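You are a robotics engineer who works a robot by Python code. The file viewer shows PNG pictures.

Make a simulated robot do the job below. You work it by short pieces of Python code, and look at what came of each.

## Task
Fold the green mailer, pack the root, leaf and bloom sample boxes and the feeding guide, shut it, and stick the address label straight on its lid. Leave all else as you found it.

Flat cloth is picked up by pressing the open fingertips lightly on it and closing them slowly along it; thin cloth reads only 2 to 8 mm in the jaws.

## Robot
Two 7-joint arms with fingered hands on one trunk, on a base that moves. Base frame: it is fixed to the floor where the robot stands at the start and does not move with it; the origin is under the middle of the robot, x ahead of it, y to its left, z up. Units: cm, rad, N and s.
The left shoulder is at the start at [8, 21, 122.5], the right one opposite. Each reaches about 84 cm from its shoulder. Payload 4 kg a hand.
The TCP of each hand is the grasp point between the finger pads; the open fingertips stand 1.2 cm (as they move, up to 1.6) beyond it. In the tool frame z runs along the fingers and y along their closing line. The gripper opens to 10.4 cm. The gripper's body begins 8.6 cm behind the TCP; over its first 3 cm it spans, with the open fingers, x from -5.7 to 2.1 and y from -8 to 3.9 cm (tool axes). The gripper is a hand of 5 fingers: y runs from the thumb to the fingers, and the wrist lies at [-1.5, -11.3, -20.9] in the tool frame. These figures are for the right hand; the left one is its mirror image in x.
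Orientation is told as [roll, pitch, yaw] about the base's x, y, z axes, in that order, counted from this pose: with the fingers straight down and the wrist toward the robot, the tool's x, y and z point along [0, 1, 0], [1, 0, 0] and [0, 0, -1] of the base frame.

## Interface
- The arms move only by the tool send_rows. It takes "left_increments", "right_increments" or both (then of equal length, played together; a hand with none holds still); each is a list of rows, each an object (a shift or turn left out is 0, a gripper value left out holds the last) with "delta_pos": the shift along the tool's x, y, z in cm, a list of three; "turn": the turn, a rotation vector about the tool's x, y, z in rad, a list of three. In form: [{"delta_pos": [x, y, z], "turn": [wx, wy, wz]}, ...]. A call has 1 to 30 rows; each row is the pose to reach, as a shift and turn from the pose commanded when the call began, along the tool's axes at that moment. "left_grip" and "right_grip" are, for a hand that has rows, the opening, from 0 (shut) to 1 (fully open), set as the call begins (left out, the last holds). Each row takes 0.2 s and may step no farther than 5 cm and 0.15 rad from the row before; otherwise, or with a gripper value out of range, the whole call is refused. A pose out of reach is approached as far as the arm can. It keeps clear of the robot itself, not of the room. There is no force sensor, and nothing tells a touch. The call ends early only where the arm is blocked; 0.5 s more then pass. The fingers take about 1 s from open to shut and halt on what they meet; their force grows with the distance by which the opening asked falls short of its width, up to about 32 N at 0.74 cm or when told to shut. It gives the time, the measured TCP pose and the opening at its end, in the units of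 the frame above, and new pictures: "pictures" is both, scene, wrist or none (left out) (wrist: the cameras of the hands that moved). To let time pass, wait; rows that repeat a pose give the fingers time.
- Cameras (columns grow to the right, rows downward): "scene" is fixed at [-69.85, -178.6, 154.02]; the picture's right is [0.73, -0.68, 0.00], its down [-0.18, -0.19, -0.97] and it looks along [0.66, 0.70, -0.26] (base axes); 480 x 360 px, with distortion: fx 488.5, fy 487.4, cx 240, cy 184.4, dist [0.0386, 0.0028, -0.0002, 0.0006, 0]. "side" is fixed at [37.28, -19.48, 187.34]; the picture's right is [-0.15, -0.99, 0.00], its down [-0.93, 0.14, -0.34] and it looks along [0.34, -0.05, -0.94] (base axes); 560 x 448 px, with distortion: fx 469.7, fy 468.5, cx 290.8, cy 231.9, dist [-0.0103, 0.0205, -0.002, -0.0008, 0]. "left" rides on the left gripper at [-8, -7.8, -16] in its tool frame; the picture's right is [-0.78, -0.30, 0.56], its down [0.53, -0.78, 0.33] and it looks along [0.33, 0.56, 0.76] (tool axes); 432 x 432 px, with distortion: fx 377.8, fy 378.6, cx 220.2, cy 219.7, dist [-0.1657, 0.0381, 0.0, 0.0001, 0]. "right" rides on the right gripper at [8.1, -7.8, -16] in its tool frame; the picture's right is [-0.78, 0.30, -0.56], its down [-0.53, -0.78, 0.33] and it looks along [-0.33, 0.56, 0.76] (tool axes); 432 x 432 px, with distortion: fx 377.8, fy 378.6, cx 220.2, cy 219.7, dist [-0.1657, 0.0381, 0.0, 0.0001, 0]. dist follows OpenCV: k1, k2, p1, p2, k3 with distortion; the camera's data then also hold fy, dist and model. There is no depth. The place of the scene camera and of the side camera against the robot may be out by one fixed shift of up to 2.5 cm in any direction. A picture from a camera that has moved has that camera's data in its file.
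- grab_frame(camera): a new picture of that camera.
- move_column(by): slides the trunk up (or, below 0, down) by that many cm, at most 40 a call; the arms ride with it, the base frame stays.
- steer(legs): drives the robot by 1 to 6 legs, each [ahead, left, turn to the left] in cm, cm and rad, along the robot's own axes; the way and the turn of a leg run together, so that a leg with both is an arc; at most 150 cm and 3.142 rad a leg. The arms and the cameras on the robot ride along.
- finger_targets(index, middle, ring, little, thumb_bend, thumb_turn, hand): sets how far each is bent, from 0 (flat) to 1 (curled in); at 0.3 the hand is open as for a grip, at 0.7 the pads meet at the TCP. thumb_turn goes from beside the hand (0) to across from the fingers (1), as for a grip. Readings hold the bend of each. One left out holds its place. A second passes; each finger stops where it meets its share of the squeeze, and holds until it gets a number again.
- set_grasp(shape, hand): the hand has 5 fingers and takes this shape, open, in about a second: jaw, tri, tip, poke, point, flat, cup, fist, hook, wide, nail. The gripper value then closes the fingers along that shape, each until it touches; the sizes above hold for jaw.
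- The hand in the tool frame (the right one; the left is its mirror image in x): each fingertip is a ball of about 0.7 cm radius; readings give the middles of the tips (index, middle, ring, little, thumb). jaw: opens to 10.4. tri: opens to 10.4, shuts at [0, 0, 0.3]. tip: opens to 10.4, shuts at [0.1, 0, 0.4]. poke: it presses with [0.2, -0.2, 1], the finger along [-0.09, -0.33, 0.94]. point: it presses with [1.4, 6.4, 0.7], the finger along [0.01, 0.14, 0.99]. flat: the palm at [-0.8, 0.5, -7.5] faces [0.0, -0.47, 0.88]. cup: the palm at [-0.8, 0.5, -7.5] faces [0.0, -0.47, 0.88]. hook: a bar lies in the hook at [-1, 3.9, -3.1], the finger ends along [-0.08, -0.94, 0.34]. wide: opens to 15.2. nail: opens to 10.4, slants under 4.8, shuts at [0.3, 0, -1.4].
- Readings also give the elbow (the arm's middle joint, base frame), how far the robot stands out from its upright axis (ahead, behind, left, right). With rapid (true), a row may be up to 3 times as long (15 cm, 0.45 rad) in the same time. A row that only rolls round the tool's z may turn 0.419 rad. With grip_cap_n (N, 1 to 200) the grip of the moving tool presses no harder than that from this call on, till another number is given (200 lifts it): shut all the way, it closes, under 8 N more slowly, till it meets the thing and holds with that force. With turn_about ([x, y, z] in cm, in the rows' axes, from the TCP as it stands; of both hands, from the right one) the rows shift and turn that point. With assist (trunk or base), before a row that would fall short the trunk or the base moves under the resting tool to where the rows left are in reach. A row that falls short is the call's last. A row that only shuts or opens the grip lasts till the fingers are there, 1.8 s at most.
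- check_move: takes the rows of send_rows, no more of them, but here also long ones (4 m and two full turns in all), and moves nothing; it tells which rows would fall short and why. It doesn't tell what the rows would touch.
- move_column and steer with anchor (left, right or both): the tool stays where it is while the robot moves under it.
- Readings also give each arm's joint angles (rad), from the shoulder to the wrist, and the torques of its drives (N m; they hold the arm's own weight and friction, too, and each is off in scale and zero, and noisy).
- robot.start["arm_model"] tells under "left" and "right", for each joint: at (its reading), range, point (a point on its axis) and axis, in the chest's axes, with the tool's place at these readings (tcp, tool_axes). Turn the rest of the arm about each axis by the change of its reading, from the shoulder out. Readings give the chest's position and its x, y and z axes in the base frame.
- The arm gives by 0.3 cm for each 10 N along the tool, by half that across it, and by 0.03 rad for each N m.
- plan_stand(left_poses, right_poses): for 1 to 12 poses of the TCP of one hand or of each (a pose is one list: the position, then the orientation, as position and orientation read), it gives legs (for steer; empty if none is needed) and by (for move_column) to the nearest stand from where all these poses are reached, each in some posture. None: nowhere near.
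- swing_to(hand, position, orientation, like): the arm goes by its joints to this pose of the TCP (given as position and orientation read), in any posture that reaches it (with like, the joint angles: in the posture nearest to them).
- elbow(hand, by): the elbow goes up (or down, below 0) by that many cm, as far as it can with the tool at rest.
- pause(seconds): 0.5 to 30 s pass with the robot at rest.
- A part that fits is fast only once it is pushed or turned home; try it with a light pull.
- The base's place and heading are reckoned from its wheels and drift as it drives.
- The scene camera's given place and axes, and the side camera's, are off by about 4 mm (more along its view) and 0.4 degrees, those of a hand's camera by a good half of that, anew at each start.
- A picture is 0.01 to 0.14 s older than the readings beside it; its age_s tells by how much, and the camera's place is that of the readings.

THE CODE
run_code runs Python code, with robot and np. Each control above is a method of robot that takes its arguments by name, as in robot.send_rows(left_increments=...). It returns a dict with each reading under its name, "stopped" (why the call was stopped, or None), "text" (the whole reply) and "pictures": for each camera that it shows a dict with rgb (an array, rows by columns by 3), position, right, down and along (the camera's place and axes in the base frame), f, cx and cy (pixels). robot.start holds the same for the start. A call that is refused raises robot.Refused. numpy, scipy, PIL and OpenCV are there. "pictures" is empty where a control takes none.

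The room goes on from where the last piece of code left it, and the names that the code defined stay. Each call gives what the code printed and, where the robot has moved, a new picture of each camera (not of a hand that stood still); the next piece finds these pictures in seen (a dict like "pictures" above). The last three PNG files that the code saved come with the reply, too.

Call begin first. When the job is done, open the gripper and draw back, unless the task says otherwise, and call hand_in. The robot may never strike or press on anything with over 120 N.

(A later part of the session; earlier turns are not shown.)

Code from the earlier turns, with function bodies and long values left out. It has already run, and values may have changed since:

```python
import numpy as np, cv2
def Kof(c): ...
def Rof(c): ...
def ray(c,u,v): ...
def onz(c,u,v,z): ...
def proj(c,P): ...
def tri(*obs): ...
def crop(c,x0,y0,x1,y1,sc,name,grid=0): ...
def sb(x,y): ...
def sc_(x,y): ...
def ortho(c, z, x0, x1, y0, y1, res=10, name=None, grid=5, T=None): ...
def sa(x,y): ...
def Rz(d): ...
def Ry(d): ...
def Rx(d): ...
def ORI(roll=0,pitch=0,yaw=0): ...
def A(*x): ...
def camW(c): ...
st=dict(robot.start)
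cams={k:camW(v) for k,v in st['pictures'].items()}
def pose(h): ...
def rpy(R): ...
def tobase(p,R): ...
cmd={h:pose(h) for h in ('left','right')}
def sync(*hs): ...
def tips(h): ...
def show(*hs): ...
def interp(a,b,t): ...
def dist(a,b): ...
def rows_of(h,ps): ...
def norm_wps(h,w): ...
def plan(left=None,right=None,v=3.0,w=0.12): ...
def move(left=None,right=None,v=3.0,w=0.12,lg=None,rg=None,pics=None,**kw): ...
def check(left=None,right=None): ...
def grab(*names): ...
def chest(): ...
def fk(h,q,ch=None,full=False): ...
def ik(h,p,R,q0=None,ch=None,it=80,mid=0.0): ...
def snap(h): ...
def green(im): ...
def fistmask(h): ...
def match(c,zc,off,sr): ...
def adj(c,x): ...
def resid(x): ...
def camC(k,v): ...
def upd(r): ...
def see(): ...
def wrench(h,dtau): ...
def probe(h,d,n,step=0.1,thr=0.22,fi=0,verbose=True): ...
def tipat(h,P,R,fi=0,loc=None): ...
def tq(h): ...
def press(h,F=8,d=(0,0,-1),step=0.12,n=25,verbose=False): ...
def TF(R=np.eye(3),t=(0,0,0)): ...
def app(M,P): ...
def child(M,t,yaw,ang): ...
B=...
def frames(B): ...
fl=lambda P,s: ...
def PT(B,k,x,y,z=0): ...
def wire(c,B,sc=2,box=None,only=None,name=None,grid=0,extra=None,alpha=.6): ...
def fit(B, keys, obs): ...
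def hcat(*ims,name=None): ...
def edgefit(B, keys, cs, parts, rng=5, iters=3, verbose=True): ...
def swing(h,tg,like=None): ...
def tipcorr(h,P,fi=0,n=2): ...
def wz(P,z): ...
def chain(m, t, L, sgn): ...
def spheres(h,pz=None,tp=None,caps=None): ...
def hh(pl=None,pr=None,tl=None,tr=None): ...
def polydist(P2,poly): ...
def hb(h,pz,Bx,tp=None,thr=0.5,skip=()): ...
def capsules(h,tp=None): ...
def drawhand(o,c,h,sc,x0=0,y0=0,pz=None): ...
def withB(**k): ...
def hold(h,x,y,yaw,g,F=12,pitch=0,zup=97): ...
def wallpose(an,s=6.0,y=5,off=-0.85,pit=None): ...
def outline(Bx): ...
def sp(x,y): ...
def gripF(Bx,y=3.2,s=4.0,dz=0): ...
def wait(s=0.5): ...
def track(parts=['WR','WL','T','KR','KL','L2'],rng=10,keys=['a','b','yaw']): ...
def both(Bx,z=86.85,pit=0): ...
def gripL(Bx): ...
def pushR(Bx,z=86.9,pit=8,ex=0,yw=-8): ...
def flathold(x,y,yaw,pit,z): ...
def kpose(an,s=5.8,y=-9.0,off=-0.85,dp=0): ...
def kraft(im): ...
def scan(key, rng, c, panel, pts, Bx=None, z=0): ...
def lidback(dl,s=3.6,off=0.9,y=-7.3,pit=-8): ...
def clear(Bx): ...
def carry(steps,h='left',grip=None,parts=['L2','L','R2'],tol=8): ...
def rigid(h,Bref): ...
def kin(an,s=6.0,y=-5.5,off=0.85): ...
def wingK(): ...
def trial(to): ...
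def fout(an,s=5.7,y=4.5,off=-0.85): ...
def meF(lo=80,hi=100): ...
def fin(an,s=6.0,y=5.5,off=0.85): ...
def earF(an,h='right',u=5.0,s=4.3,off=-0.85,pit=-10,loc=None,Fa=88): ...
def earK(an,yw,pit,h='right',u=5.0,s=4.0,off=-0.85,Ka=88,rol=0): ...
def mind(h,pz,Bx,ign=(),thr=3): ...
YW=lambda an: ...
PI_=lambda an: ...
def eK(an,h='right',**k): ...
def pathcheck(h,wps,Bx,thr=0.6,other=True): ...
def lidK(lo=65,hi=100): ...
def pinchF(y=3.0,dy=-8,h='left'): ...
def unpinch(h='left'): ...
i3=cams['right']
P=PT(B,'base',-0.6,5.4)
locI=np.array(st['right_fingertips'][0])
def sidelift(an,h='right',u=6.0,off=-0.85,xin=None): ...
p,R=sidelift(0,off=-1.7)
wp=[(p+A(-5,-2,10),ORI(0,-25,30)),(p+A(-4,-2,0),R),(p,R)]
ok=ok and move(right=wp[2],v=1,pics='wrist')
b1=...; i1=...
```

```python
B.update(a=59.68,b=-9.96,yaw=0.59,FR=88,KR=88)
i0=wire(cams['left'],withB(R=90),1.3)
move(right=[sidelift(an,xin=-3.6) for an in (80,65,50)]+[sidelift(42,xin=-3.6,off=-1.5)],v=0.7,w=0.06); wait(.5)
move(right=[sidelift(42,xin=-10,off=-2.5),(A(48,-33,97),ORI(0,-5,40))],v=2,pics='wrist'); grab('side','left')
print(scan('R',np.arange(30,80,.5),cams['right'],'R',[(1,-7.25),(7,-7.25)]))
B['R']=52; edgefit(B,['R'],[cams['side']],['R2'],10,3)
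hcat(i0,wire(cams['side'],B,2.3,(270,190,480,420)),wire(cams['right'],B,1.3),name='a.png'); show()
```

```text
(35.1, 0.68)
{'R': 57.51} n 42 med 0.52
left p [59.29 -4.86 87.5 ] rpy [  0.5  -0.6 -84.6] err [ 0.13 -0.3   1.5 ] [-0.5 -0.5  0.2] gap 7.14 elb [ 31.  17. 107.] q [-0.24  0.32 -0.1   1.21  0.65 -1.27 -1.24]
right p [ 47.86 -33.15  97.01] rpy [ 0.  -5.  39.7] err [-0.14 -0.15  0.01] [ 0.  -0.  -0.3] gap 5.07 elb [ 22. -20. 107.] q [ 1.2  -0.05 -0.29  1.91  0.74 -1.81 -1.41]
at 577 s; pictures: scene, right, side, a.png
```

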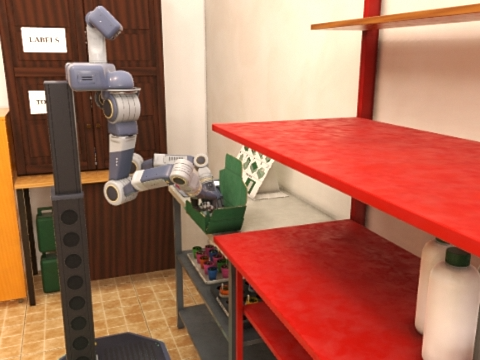

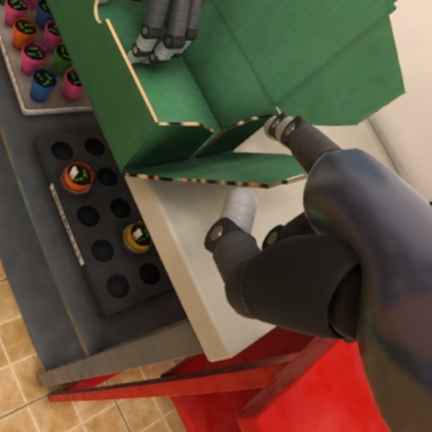

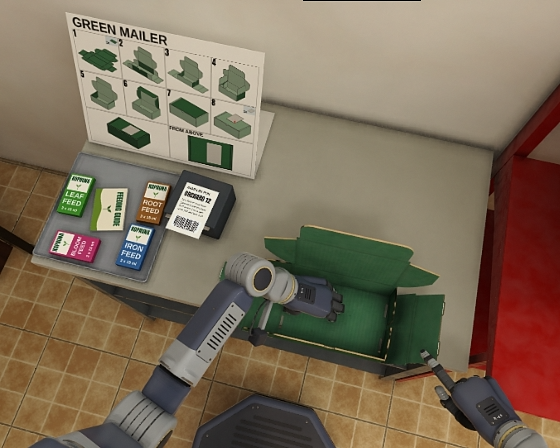

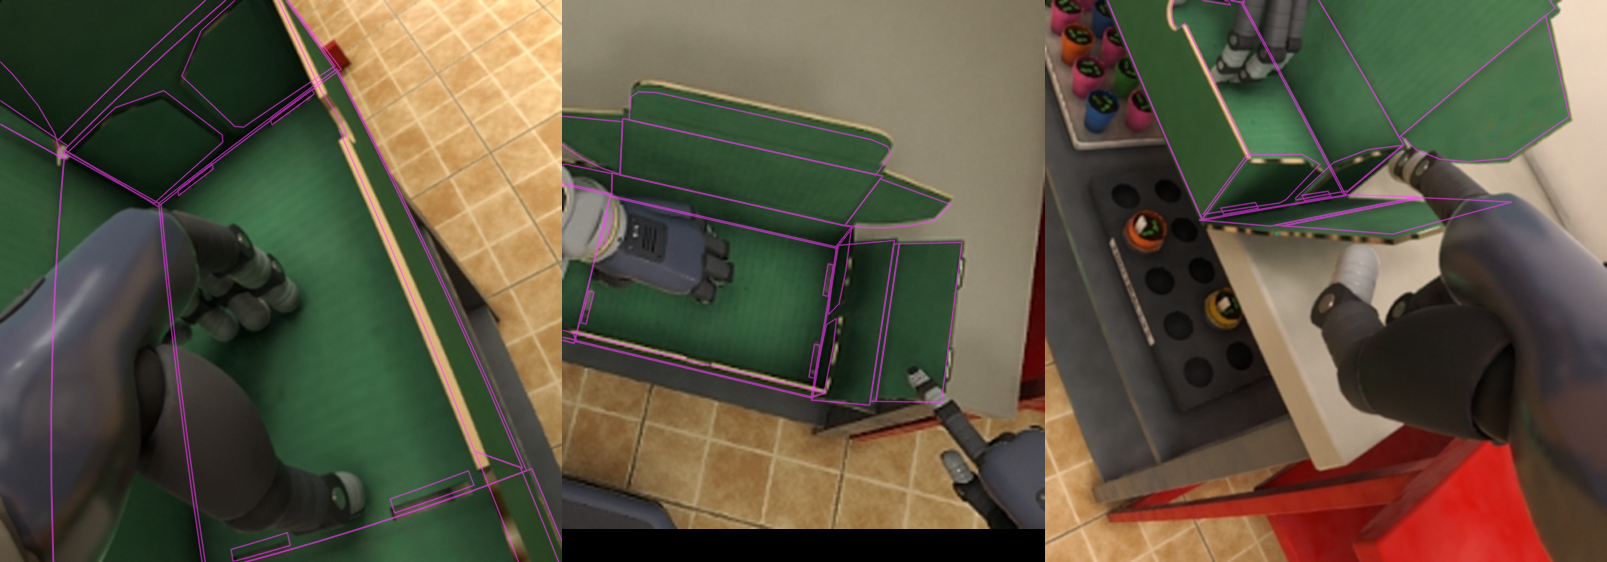

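```python
def rollB(psi,h='right'):
    k='R' if h=='right' else 'L'; e=('FR','KR') if h=='right' else ('FL','KL')
    return withB(**{k:min(psi,90),k+'1':max(psi-90,0)/2,k+'2':max(psi-90,0)/2,e[0]:90,e[1]:90})
def roll(psi,h='right',d=5.2,off=-0.85,x=-0.6,g=None,pit=None,yw=84,ty=12.05):
    k='R2' if h=='right' else 'L2'; sg=1 if h=='right' else -1; Bx=rollB(psi,h)
    P=PT(Bx,k,d,sg*x,off); Pl=app(np.linalg.inv(frames(Bx)['base']),P)[0]
    pit=np.interp(psi,[57,150,195,240,270],[-25,-25,-12,-3,0]) if pit is None else pit
    if g is None:
        g=0.6
        if psi>=175: g=float(np.clip(((ty-abs(Pl[1]))/np.cos(np.radians(pit))/np.sin(np.radians(yw))-1.5)/10.4,0,0.65))
    R=ORI(0,pit,B['yaw']+sg*yw); loc=A(0,0.7+5.2*g,0.4)
    return (P-R@loc,R),g
def jawtips(g,h='right'):
    T=np.array([[0.6,0.7+5.2*g,.4],[-1.1,0.7+5.2*g,.4],[-2.75,0.8+5.2*g,0],[-4.25,1+4.7*g,-1.2-.7*g],[0,-0.8-5.2*g,.25]]); return T*[1 if h=='right' else -1,1,1]
for psi in (57,75,90,120,150,180,200,220,240,255,270):
    w_,g=roll(psi); print(psi,round(g,2),w_[0],hb('right',w_,rollB(psi),jawtips(g),thr=.2),hh(pose('left'),w_,None,jawtips(g)),ik('right',*w_)[1:])
```

```text
57 0.6 [ 58.93 -32.43  95.57] {'R2:f01': -0.1, 'R2:f02': -0.8, 'R2:f11': -0.1, 'R2:f12': -0.8, 'R2:f21': -0.2, 'R2:f22': -0.7} (17.1, 'f10', 'f11') (np.float64(0.0017256287681416877), array([ 32.74, -36.39, 111.23]), 0.09823666079442117)
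75 0.6 [ 58.89 -28.79  97.48] {'R2:f01': -0.6, 'R2:f02': -0.8, 'R2:f11': -0.5, 'R2:f12': -0.8, 'R2:f21': -0.5, 'R2:f22': -0.6} (14.8, 'f00', 'f02') (np.float64(0.006979861664002358), array([ 31.6 , -34.8 , 110.07]), 0.11224343642504087)
90 0.6 [ 58.86 -25.43  98.15] {'R2:f01': -0.6, 'R2:f02': -0.5, 'R2:f11': -0.8, 'R2:f12': -0.7, 'R2:f21': -0.2, 'R2:f22': -0.2} (12.2, 'f00', 'f02') (np.float64(0.0013865702732265917), array([ 30.78, -33.49, 109.29]), 0.15315418866616004)
120 0.6 [ 58.83 -22.55  97.85] {'R2:f02': -0.0, 'R2:f12': 0.1} (9.8, 'f00', 'f02') (np.float64(0.0004898432048283329), array([ 30.11, -32.45, 108.74]), 0.20688143190297836)
150 0.6 [ 58.81 -20.18  96.2 ] {'R2:f02': -0.0, 'R2:f12': 0.1} (6.9, 'f00', 'f02') (np.float64(0.00044146074478940427), array([ 29.53, -31.57, 108.33]), 0.27374325186114)
180 0.53 [ 58.81 -18.73  94.27] {'R2:f02': 0.0, 'R2:f12': 0.0} (4.3, 'f00', 'f02') (np.float64(0.01855215566365747), array([ 29.16, -30.94, 108.06]), 0.35293871768706264)
200 0.52 [ 58.81 -18.67  92.68] {'R2:f02': 0.1, 'R2:f12': -0.0} (2.9, 'f10', 'f11') (np.float64(0.0001772352631312465), array([ 29.14, -30.73, 108.  ]), 0.3921138493520555)
220 0.46 [ 58.85 -18.93  91.16] {'R:t2': 0.2, 'R2:f02': 0.1, 'R2:f12': -0.0, 'R2:f22': 0.2} (2.1, 'f10', 'f11') (np.float64(0.00027397233711206877), array([ 29.17, -30.59, 107.97]), 0.42435382781075526)
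240 0.34 [ 58.92 -19.48  89.91] {'R:t2': 0.2, 'R2:f02': 0.1, 'R2:f12': -0.1, 'R2:f22': 0.1} (2.5, 'f10', 'f10') (np.float64(0.00038377753197954843), array([ 29.3 , -30.52, 107.98]), 0.44799596163814215)
255 0.23 [ 58.99 -20.05  89.18] {'R:t2': 0.2, 'R2:f02': 0.1, 'R2:f12': -0.1, 'R2:f22': -0.1, 'R2:f32': 0.2} (2.9, 'f10', 'f10') (np.float64(0.0004093685081562321), array([ 29.38, -30.55, 108.01]), 0.4585954106928072)
270 0.1 [ 59.06 -20.69  88.75] {'R:t2': 0.2, 'R2:f02': 0.1, 'R2:f12': -0.1, 'R2:f22': -0.2, 'R2:f32': -0.2} (3.8, 'f10', 'f10') (np.float64(0.0004064809276758522), array([ 29.5 , -30.62, 108.05]), 0.4619193457361892)
at 577 s; pictures: none, as the robot has not moved
```

```python
upd(robot.set_grasp(shape='jaw',hand='right')); move(right=cmd['right'],rg=0.45)
w0,_=roll(57,off=-3.0,g=0.45,pit=-18)
w0=(w0[0]+A(0,0,0.8),w0[1])
wp=[(A(52,-31,105),ORI(0,-10,65)),(w0[0]+A(0,0,5),w0[1]),w0]
if pathcheck('right',wp,B):
    move(right=wp,v=2,w=0.1,pics='wrist'); i0=cams['right']; show('right')
    move(right=[roll(psi,g=0.45,pit=-20,off=np.interp(psi,[57,90],[-2.0,-0.85]),d=5.0)[0] for psi in (65,75,90,105,120,135)],v=0.7,w=0.06,pics='wrist'); grab('left','side')
    b1=rollB(135)
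    hcat(wire(i0,B,1.2),wire(cams['left'],b1,1.2),wire(cams['right'],b1,1.2),name='a.png'); show()
```

```text
right hits {'R2:f11': -0.5, 'R2:f12': -0.3, 'R2:f02': -0.1, 'R2:f01': -0.4, 'R2:f21': 0.0, 'R2:f22': 0.1} hands (18.1, 'f10', 'f11')
every row is in reach
right p [ 58.93 -33.6   95.89] rpy [ -0.1 -18.   84.7] err [-0.08  0.02 -0.  ] [-0.  -0.1  0.1] gap 4.67 elb [ 31. -39. 112.] q [ 1.04  0.68 -0.76  0.99  1.37 -1.81 -1.81]
left p [59.27 -4.82 87.38] rpy [  0.3  -0.6 -84.7] err [ 0.12 -0.27  1.38] [-0.5 -0.4  0.1] gap 7.14 elb [ 31.  17. 107.] q [-0.24  0.32 -0.1   1.21  0.65 -1.27 -1.24]
right p [ 58.81 -20.75  97.75] rpy [ -0.3 -19.9  84.8] err [-0.06  0.01  0.13] [-0.1 -0.3  0.1] gap 4.59 elb [ 30. -34. 109.] q [ 0.96  0.46 -0.82  1.33  1.33 -1.69 -1.54]
at 589 s; pictures: scene, right, side, a.png
```

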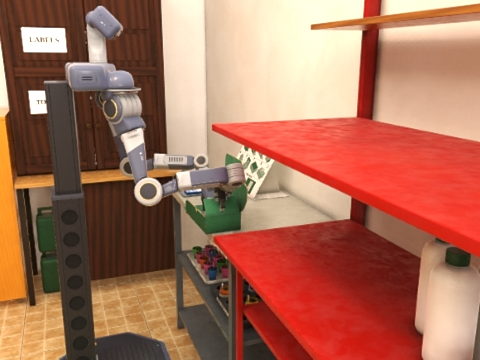

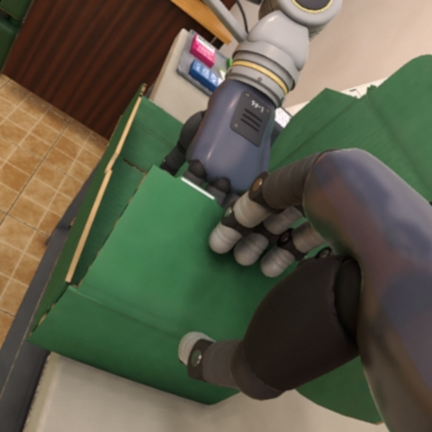

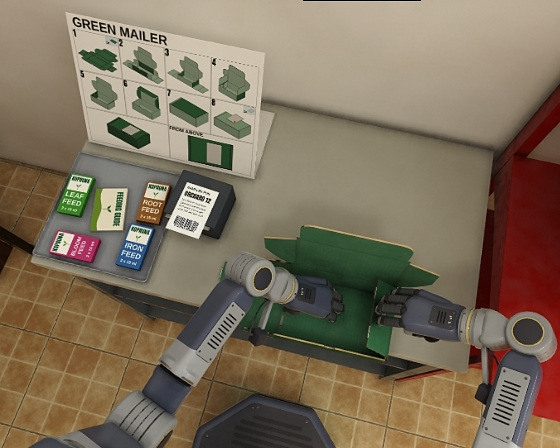

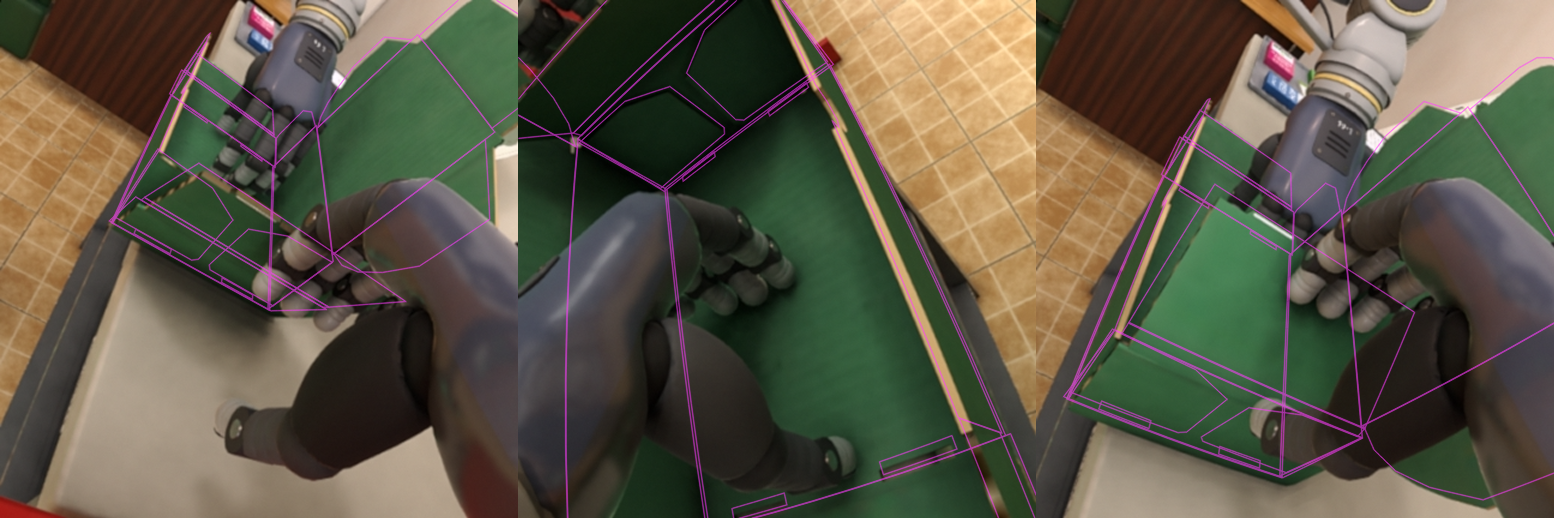

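```python
ims=[]
for psi in (150,165,180,195,210):
    w_,g=roll(psi,d=5.0)
    if psi<175: g=0.52; w_,_=roll(psi,d=5.0,g=g,pit=-20)
    ok=move(right=[w_,w_],rg=g,v=0.7,w=0.06,pics='wrist')
    if psi in (180,210): grab('left'); ims+=[wire(cams['left'],rollB(psi),1.05),wire(cams['right'],rollB(psi),1.05)]
    print(psi,g,pose('right')[0]-cmd['right'][0],st['right_finger_gap'])
    if not ok: break
hcat(*ims,name='a.png');
```

```text
150 0.52 [-0.07 -0.08  0.04] 5.6
165 0.52 [-0.12  0.03  0.15] 5.42
180 0.5116104869388365 [ 0.06 -0.03  0.16] 5.3
195 0.509648832382235 [ 0.04 -0.05  0.16] 5.3
210 0.47912848056122986 [-0.01 -0.25  0.18] 4.31
at 594 s; pictures: scene, right, side, a.png
```

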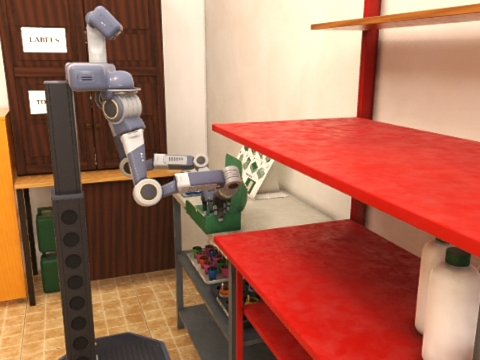

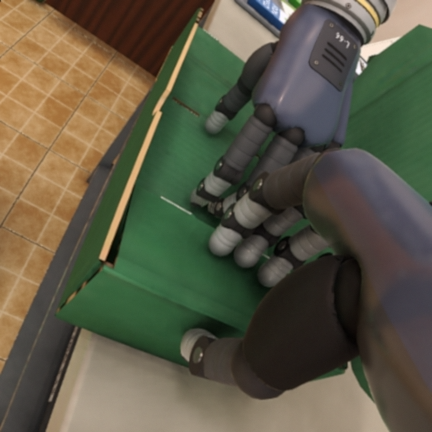

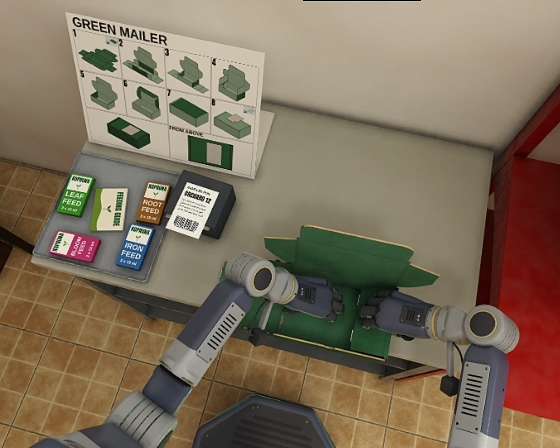

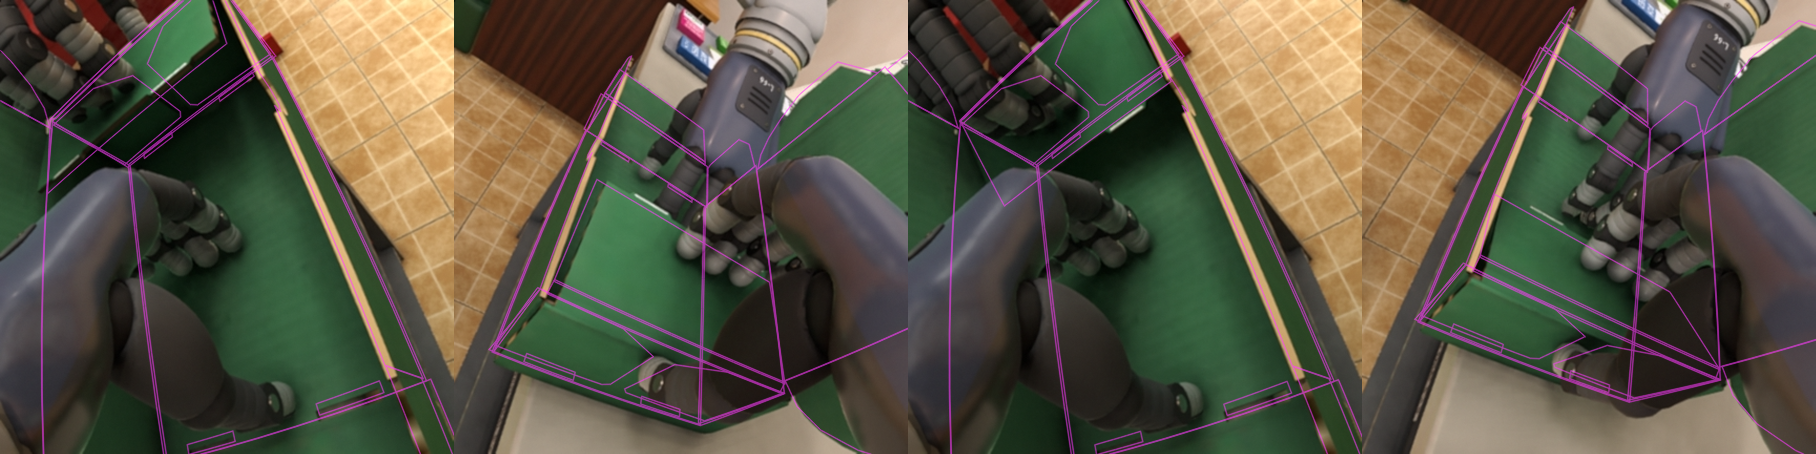

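```python
ims=[]
for psi in (225,240,255):
    w_,g=roll(psi,d=5.0)
    ok=move(right=[w_,w_],rg=g,v=0.6,w=0.06,pics='wrist')
    print(psi,g,pose('right')[0]-cmd['right'][0],st['right_finger_gap'])
    if not ok: break
grab('left'); ims+=[crop(cams['left'],120,0,320,200,2.5,None),crop(cams['right'],50,100,350,400,1.67,None)]
if ok:
    w_,g=roll(268,d=5.0); move(right=[w_,w_],rg=0.1,v=0.5); move(right=w_,rg=0.0); wait(1); grab('left','right')
    print(pose('right')[0]-cmd['right'][0],st['right_finger_gap'],st['right_fingertips'])
    ims+=[crop(cams['left'],120,0,320,200,2.5,None)]
hcat(*ims,name='a.png');
```

```text
225 0.41836786946991034 [0.05 0.05 0.17] 4.46
240 0.33152132088292646 [-0.06 -0.04  0.16] 3.61
255 0.22421813532360307 [ 0.03 -0.07  0.28] 2.56
[-0.11  0.2   0.85] 2.15 [[0.49, 1.57, 0.3], [-1.1, 1.8, 0.29], [-2.66, 1.88, -0.05], [-4.3, 1.69, -1.2], [0.11, -1.37, 0.11]]
at 600 s; pictures: scene, right, side, a.png
```

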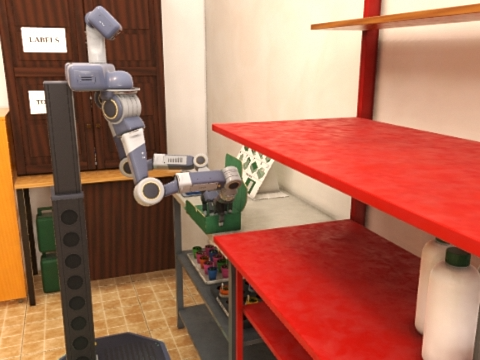

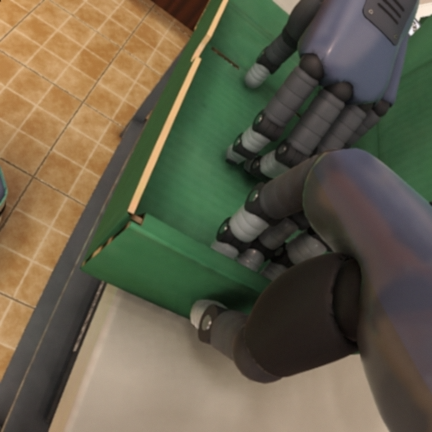

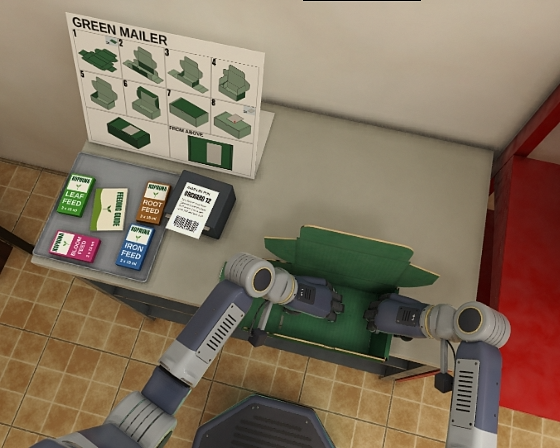

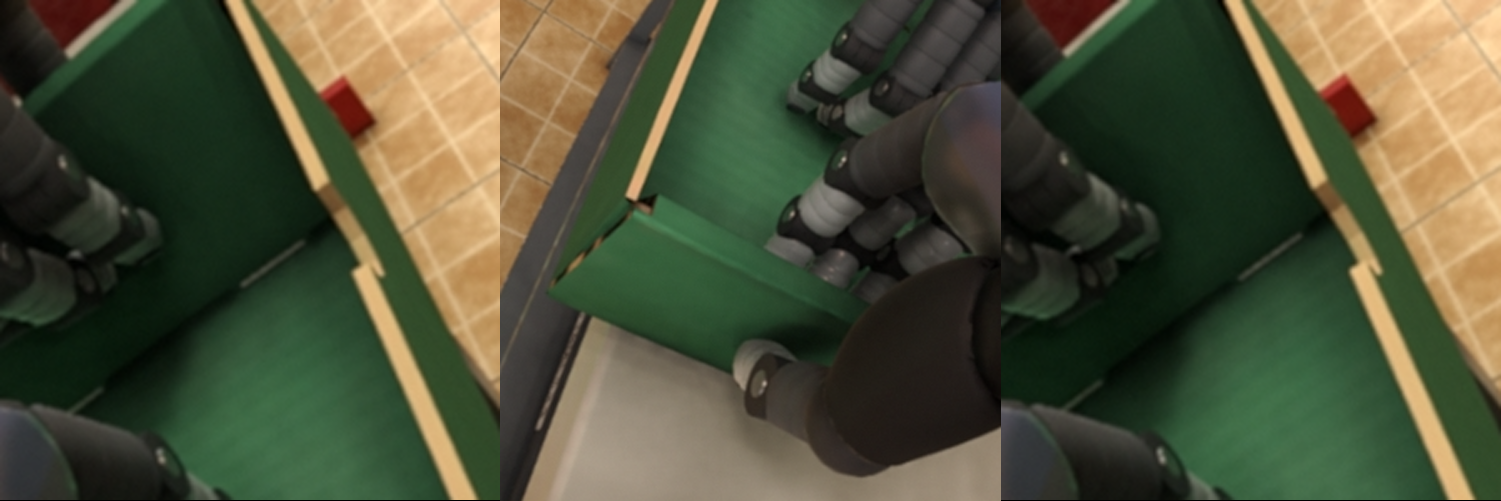

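```python
ims=[]
for dz in (0.5,0.4,0.3):
    move(right=cmd['right'][0]+A(0,0,dz),v=0.3); wait(); grab('left')
    print(pose('right')[0]-cmd['right'][0],st['right_finger_gap'],np.array(st['right_fingertips'])[[0,1,4]].ravel()); ims.append(crop(cams['left'],120,0,320,200,2.5,None))
hcat(*ims,name='a.png');
```

```text
[-0.19  0.11  0.44] 2.11 [ 0.49  1.57  0.3  -1.1   1.8   0.29  0.11 -1.37  0.11]
[-0.18  0.04  0.05] 1.97 [ 0.49  1.33  0.11 -0.93  1.62  0.15  0.11 -1.24  0.11]
[-0.1  -0.28 -0.2 ] 1.13 [ 0.52  0.9   0.21 -1.1   1.07  0.23 -0.01 -0.82  0.07]
at 606 s; pictures: scene, right, side, a.png
```

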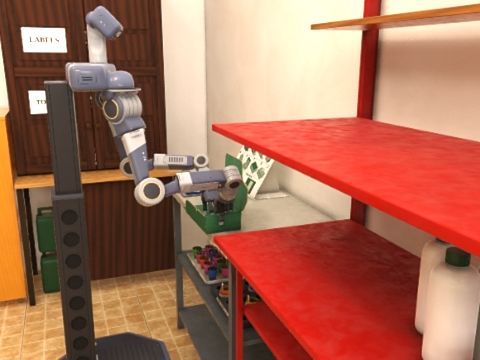

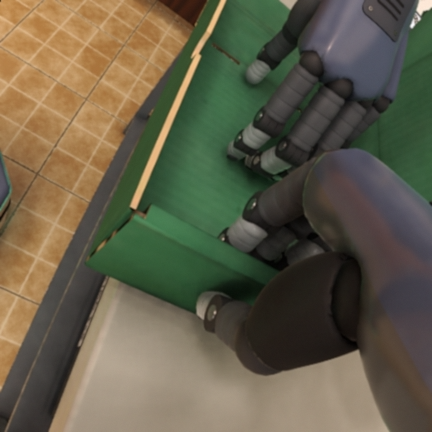

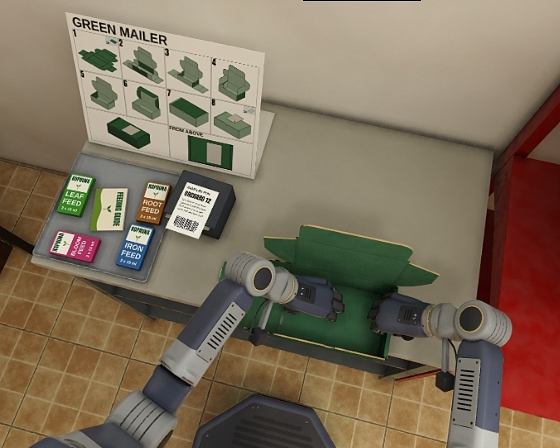

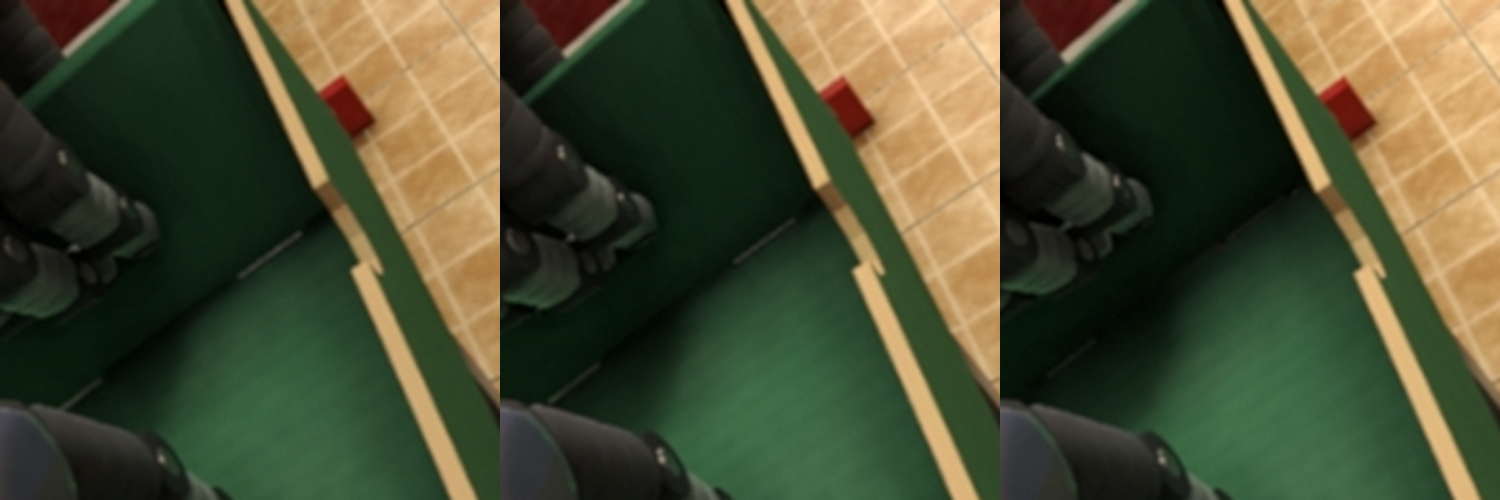

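```python
move(right=cmd['right'][0]+A(0,-0.15,-0.6),v=0.3); wait(); print(pose('right')[0]-cmd['right'][0],st['right_finger_gap'])
move(right=cmd['right'][0]+A(0,0,0.3),v=0.3)
move(right=cmd['right'],rg=0.4); wait(1)
move(right=cmd['right'][0]+A(0,0,9),v=1.5); move(right=(A(52,-30,103),ORI(0,-5,50)),v=2.5,pics='wrist'); wait(1); grab('left','side')
B.update(rollB(270))
hcat(wire(cams['side'],B,2.5,(270,190,480,420)),crop(cams['left'],120,0,320,200,2.8,None),wire(cams['right'],B,1.3),name='a.png');
```

```text
[-0.07 -0.15  0.2 ] 1.13
at 614 s; pictures: scene, right, side, a.png
```

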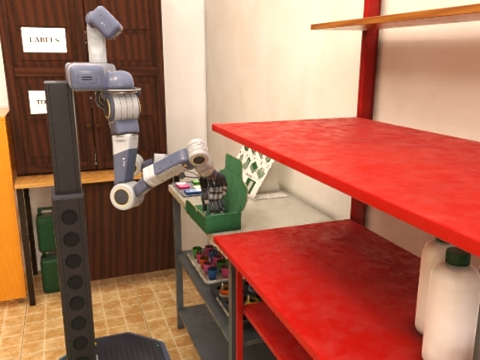

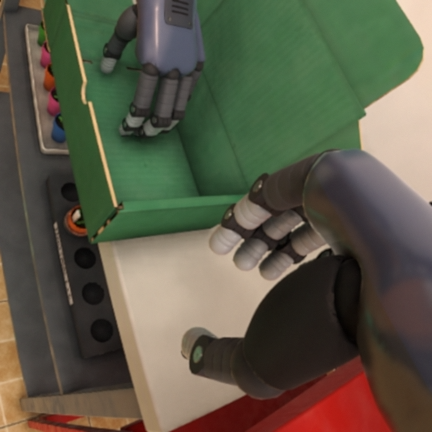

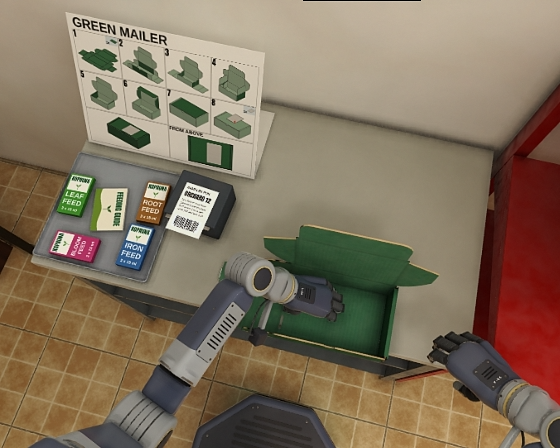

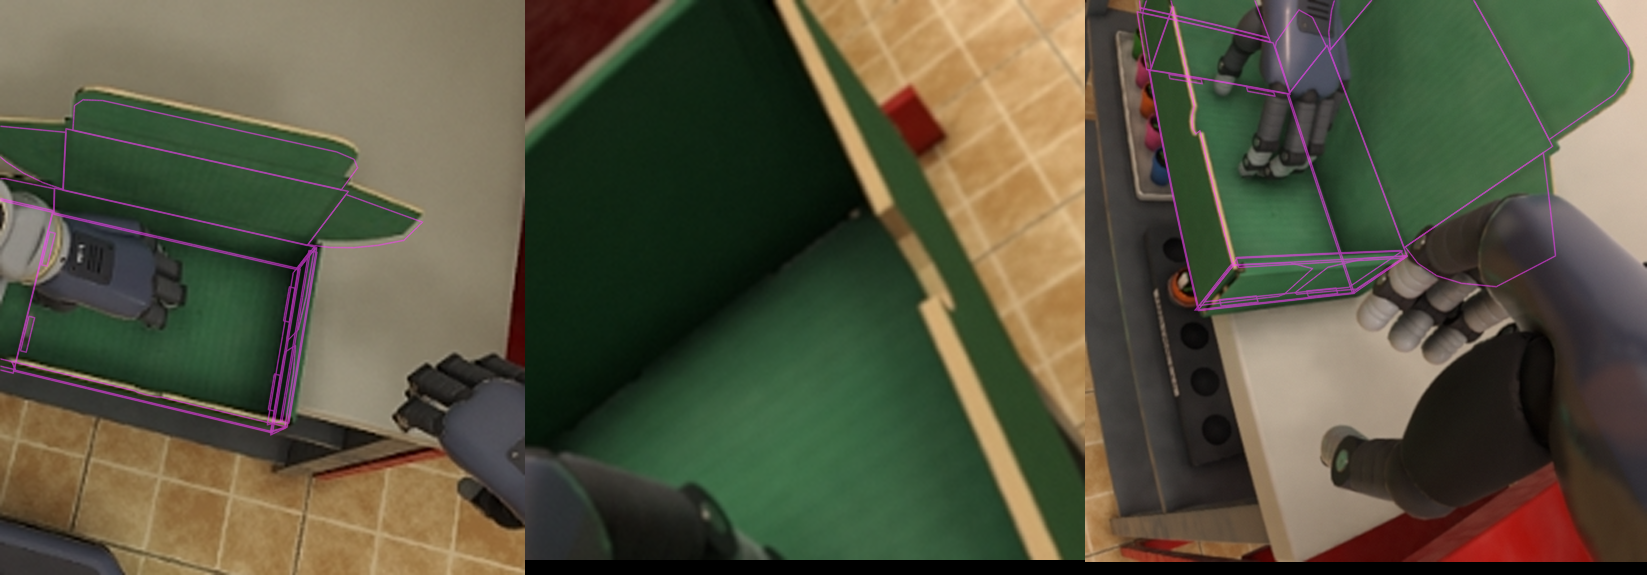

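```python
move(left=[cmd['left'][0]+A(0,0,2),cmd['left'][0]+A(-1.5,0,3),cmd['left'][0]+A(-1.5,0,13)],v=1.2)
def boxfit(keys=['a','b','yaw'],cs=None,rng=5,lid=True,verbose=True):
    # fit to the brown top edges of the front wall and tuck flap plus the green outline of flat parts
    pass
move(left=(A(50,2,101),ORI(0,0,-20)),lg=0.45); B['K']=86.5
track(['L2','L'],6); print(lidK())
pinchF(); track(['L2','L'],6)
carry([(59.7,-14,1.0),(59.6,-18,0)],grip=rigid('left',B),parts=['L2','L'])
unpinch(); move(left=(A(46,6,102),ORI(0,0,-20)),pics='wrist'); track(['L2','L'],6); print(lidK()); B['K']=lidK()[0]
hcat(wire(cams['side'],B,2.4,(210,170,500,420)),wire(cams['left'],B,1.4),name='a.png');
```

```text
{'a': 59.77, 'b': -9.83, 'yaw': 0.29} n 53 med 0.26
(85.8, 0.64)
{'a': 59.57, 'b': -10.09, 'yaw': 0.95} n 73 med 0.25
{'a': 59.86, 'b': -13.38, 'yaw': 4.72} n 70 med 0.26
{'printer': 8.1, 'shelf': 12.6, 'card': 22.8}
{'a': 59.79, 'b': -17.44, 'yaw': 4.07} n 72 med 0.29
{'printer': 10.9, 'shelf': 8.8, 'card': 23.3}
{'a': 59.79, 'b': -17.47, 'yaw': 3.4} n 52 med 0.26
(86.7, 0.68)
at 636 s; pictures: scene, left, side, a.png
```

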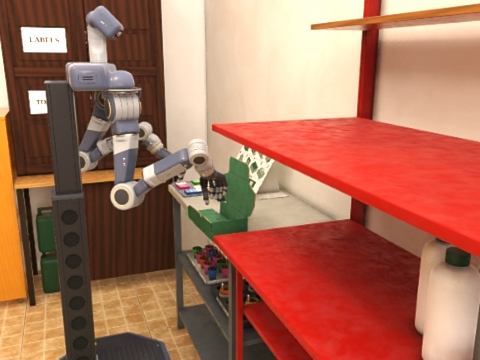

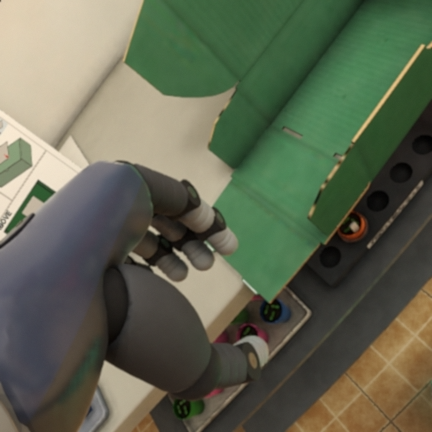

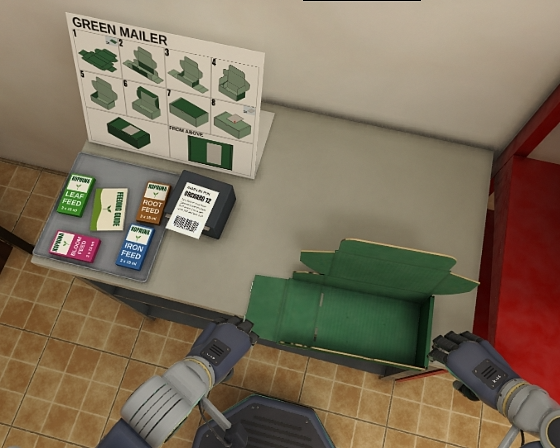

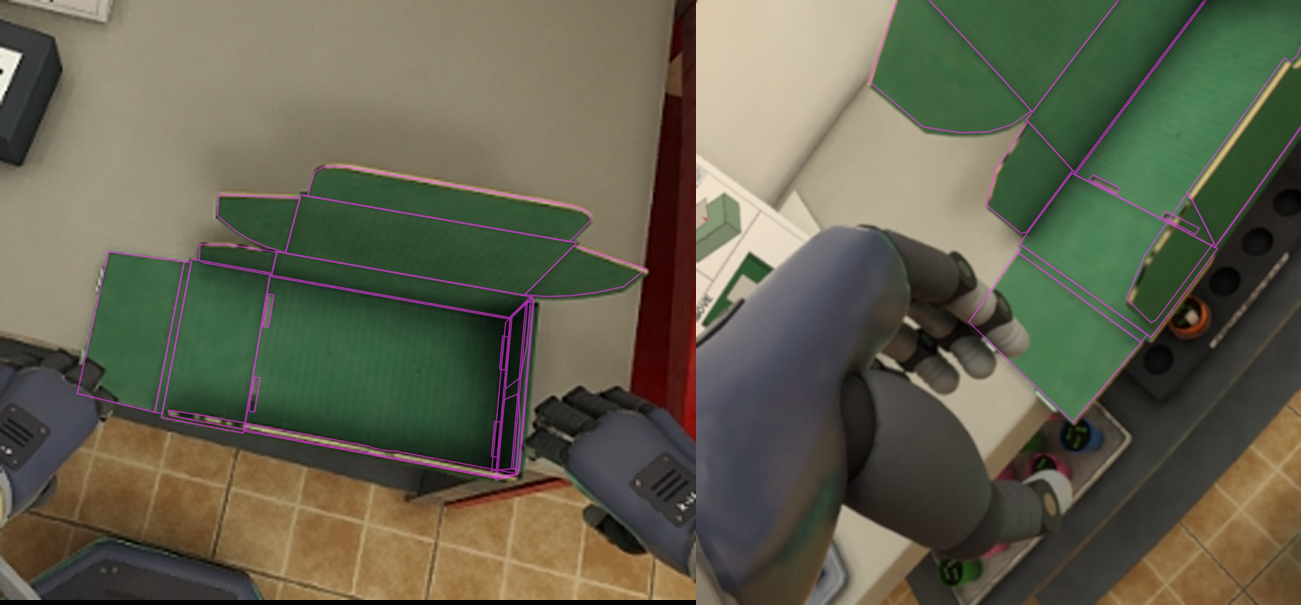

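```python
B['R']=87
move(right=cmd['right'],rg=1.0)
R=ORI(0,0,B['yaw']+83); P=PT(B,'base',-0.6,-1.6); print(hb('right',(wz(P,87.3),R),B),hb('right',(wz(P,100),R),B))
hold('right',-0.6,-1.6,83,1.0,F=26,zup=101); track(['L2','L'],5)
upd(robot.set_grasp(shape='point',hand='left')); locPL=np.array(st['left_fingertips'][0]); print(locPL)
eFL=lambda an,**k: earF(an,'left',loc=locPL,**k)
w0=eFL(0,off=-2.2); wp=[(w0[0]+A(0,0,7),w0[1]),w0]
if pathcheck('left',wp,B):
    print([hh(eFL(an),pose('right')) for an in (60,125)],check(left=wp+[eFL(60),eFL(125)]).split('\n')[0])
    move(left=wp,v=2)
    move(left=[eFL(an) for an in (0,15,30,45,60,75,90,105,115,124)],v=0.8,w=0.08); grab('right'); i1=cams['right']
    move(left=[eFL(an) for an in (110,95,80)]+[eFL(65,off=-1.5)],v=0.8,w=0.08); wait(1); grab('left','right')
    B['FL']=84; edgefit(B,['a','b','yaw'],[cams['left'],cams['right']],['L2','L','slots'],6,3)
    hcat(wire(i1,withB(FL=124),1.3),wire(cams['right'],B,1.3),wire(cams['left'],B,1.3),name='a.png')
show()
```

```text
{'base:f02': -0.1, 'base:f12': -0.2, 'base:f22': 0.2, 'base:t2': 0.1} {}
right pressed [-2.5 -3.4 30.1] steps 16 tips z [87.16 87.12 87.53 89.38 87.08] cmd [ 59.28 -19.1   85.61]
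{'a': 59.76, 'b': -17.45, 'yaw': 3.28} n 57 med 0.24
[-1.36  6.52 -0.08]
left hits {} hands (12.9, 'f02', 'f01')
every row is in reach
[(8.4, 'f02', 'f01'), (3.3, 'f02', 'f01')] every row is in reach
{'a': 60.15, 'b': -17.24, 'yaw': 4.4} n 91 med 0.50
left p [53.12  2.74 89.61] rpy [  0.2 -10.1 -57.7] err [-0.2  -0.07  0.09] [ 0.  -0.2 -0.2] gap 9.6 elb [ 20.  30. 109.] q [-1.38 -0.37  0.92  1.71  0.83 -0.81 -0.77]
right p [ 59.38 -18.94  87.22] rpy [-0.9 -1.6 86.4] err [0.1  0.16 1.61] [ 1.5 -1.  -0. ] gap 9.19 elb [ 30. -33. 108.] q [ 0.85  0.43 -0.98  1.22  1.03 -1.42 -1.55]
at 685 s; pictures: scene, right, left, side, a.png
```

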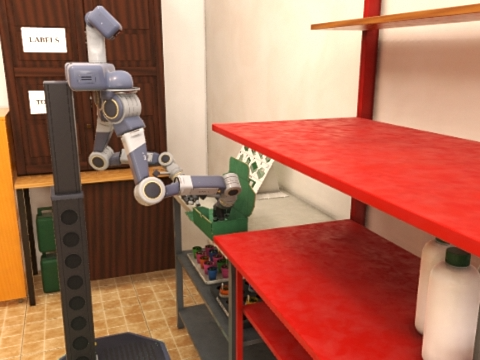

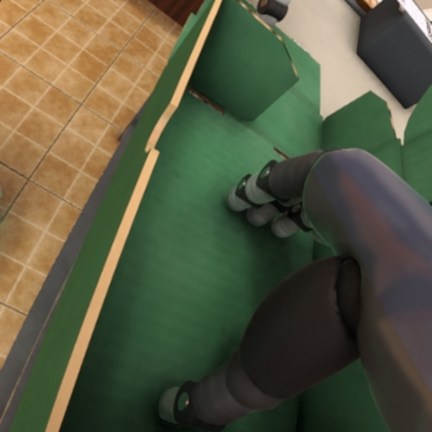

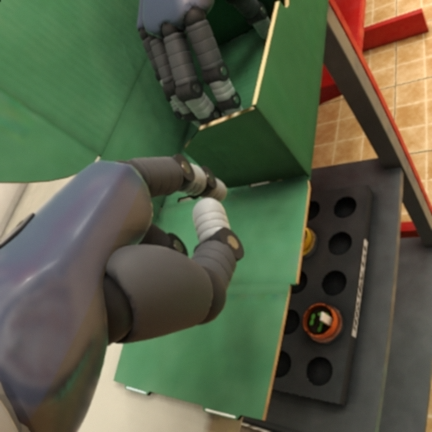

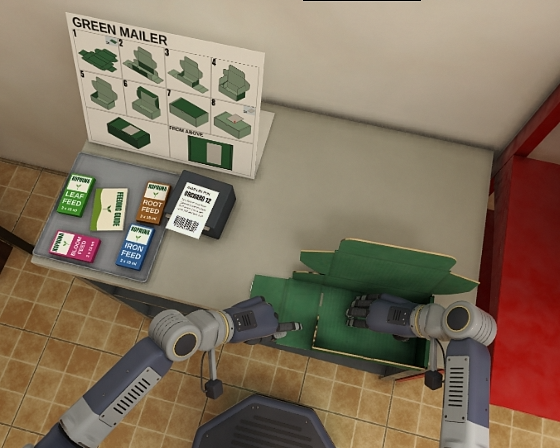

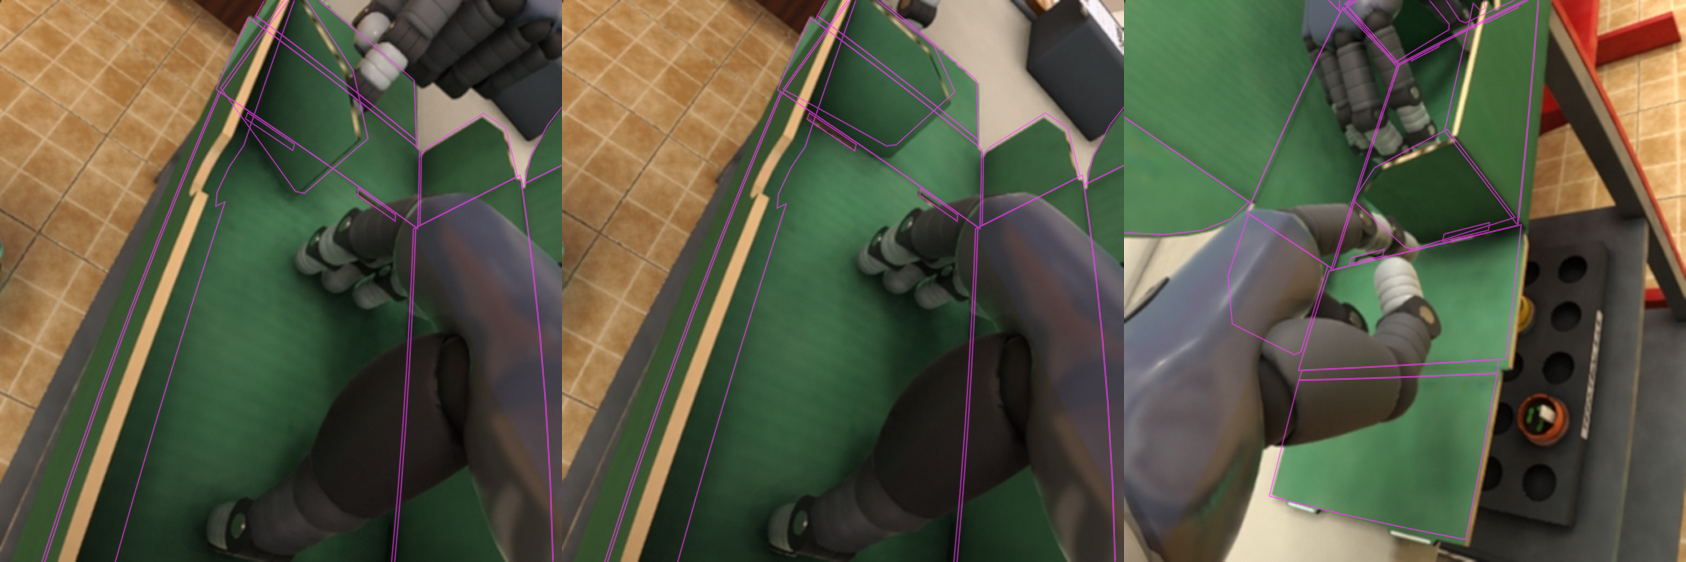

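```python
move(left=[cmd['left'][0]+A(0,1,2),(A(55,3,98),ORI(0,0,-55))],v=2)
B.update(a=59.76,b=-17.45,yaw=3.28); track(['L2','L','WL','T'],4)
upd(robot.finger_targets(index=0.05,hand='left')); locI=np.array(st['left_fingertips'][0])*[-1,1,1]; print(locI)
h='left'
wp=[eK(0,h,u=6.8,s=10,off=3,Ka=87),eK(0,h,u=6.8,s=9.6,off=-2.0,Ka=87),eK(0,h,u=5.5,s=4.0,off=-1.8,Ka=87)]
if pathcheck(h,wp,B):
    move(left=wp,v=1.5,w=0.08,pics='wrist'); i0=cams['left']
    move(left=[eK(an,h,u=5.4,s=3.6,Ka=88) for an in (0,15,30,45,60)],v=0.7,w=0.08,pics='wrist'); grab('right')
    hcat(wire(i0,B,1.3),wire(cams['left'],withB(KL=58),1.3),wire(cams['right'],withB(KL=58),1.3),name='a.png')
show()
```

```text
{'a': 59.56, 'b': -17.37, 'yaw': 2.75} n 144 med 0.25
[ 1.07  8.86 -1.72]
left hits {} hands (9.9, 'f02', 'f10')
every row is in reach
left p [60.13  6.02 90.03] rpy [  0.   10.5 -72.3] err [0.05 0.04 0.03] [-0.2 -0.1 -0. ] gap 4.58 elb [ 30.   9. 109.] q [-0.87  0.42  1.02  1.41  0.1  -1.55 -1.37]
right p [ 59.34 -19.08  87.19] rpy [-0.8 -1.5 86.5] err [0.06 0.02 1.58] [ 1.4 -0.9  0.1] gap 9.08 elb [ 30. -33. 109.] q [ 0.85  0.43 -0.98  1.22  1.03 -1.42 -1.55]
at 702 s; pictures: scene, left, side, a.png
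```

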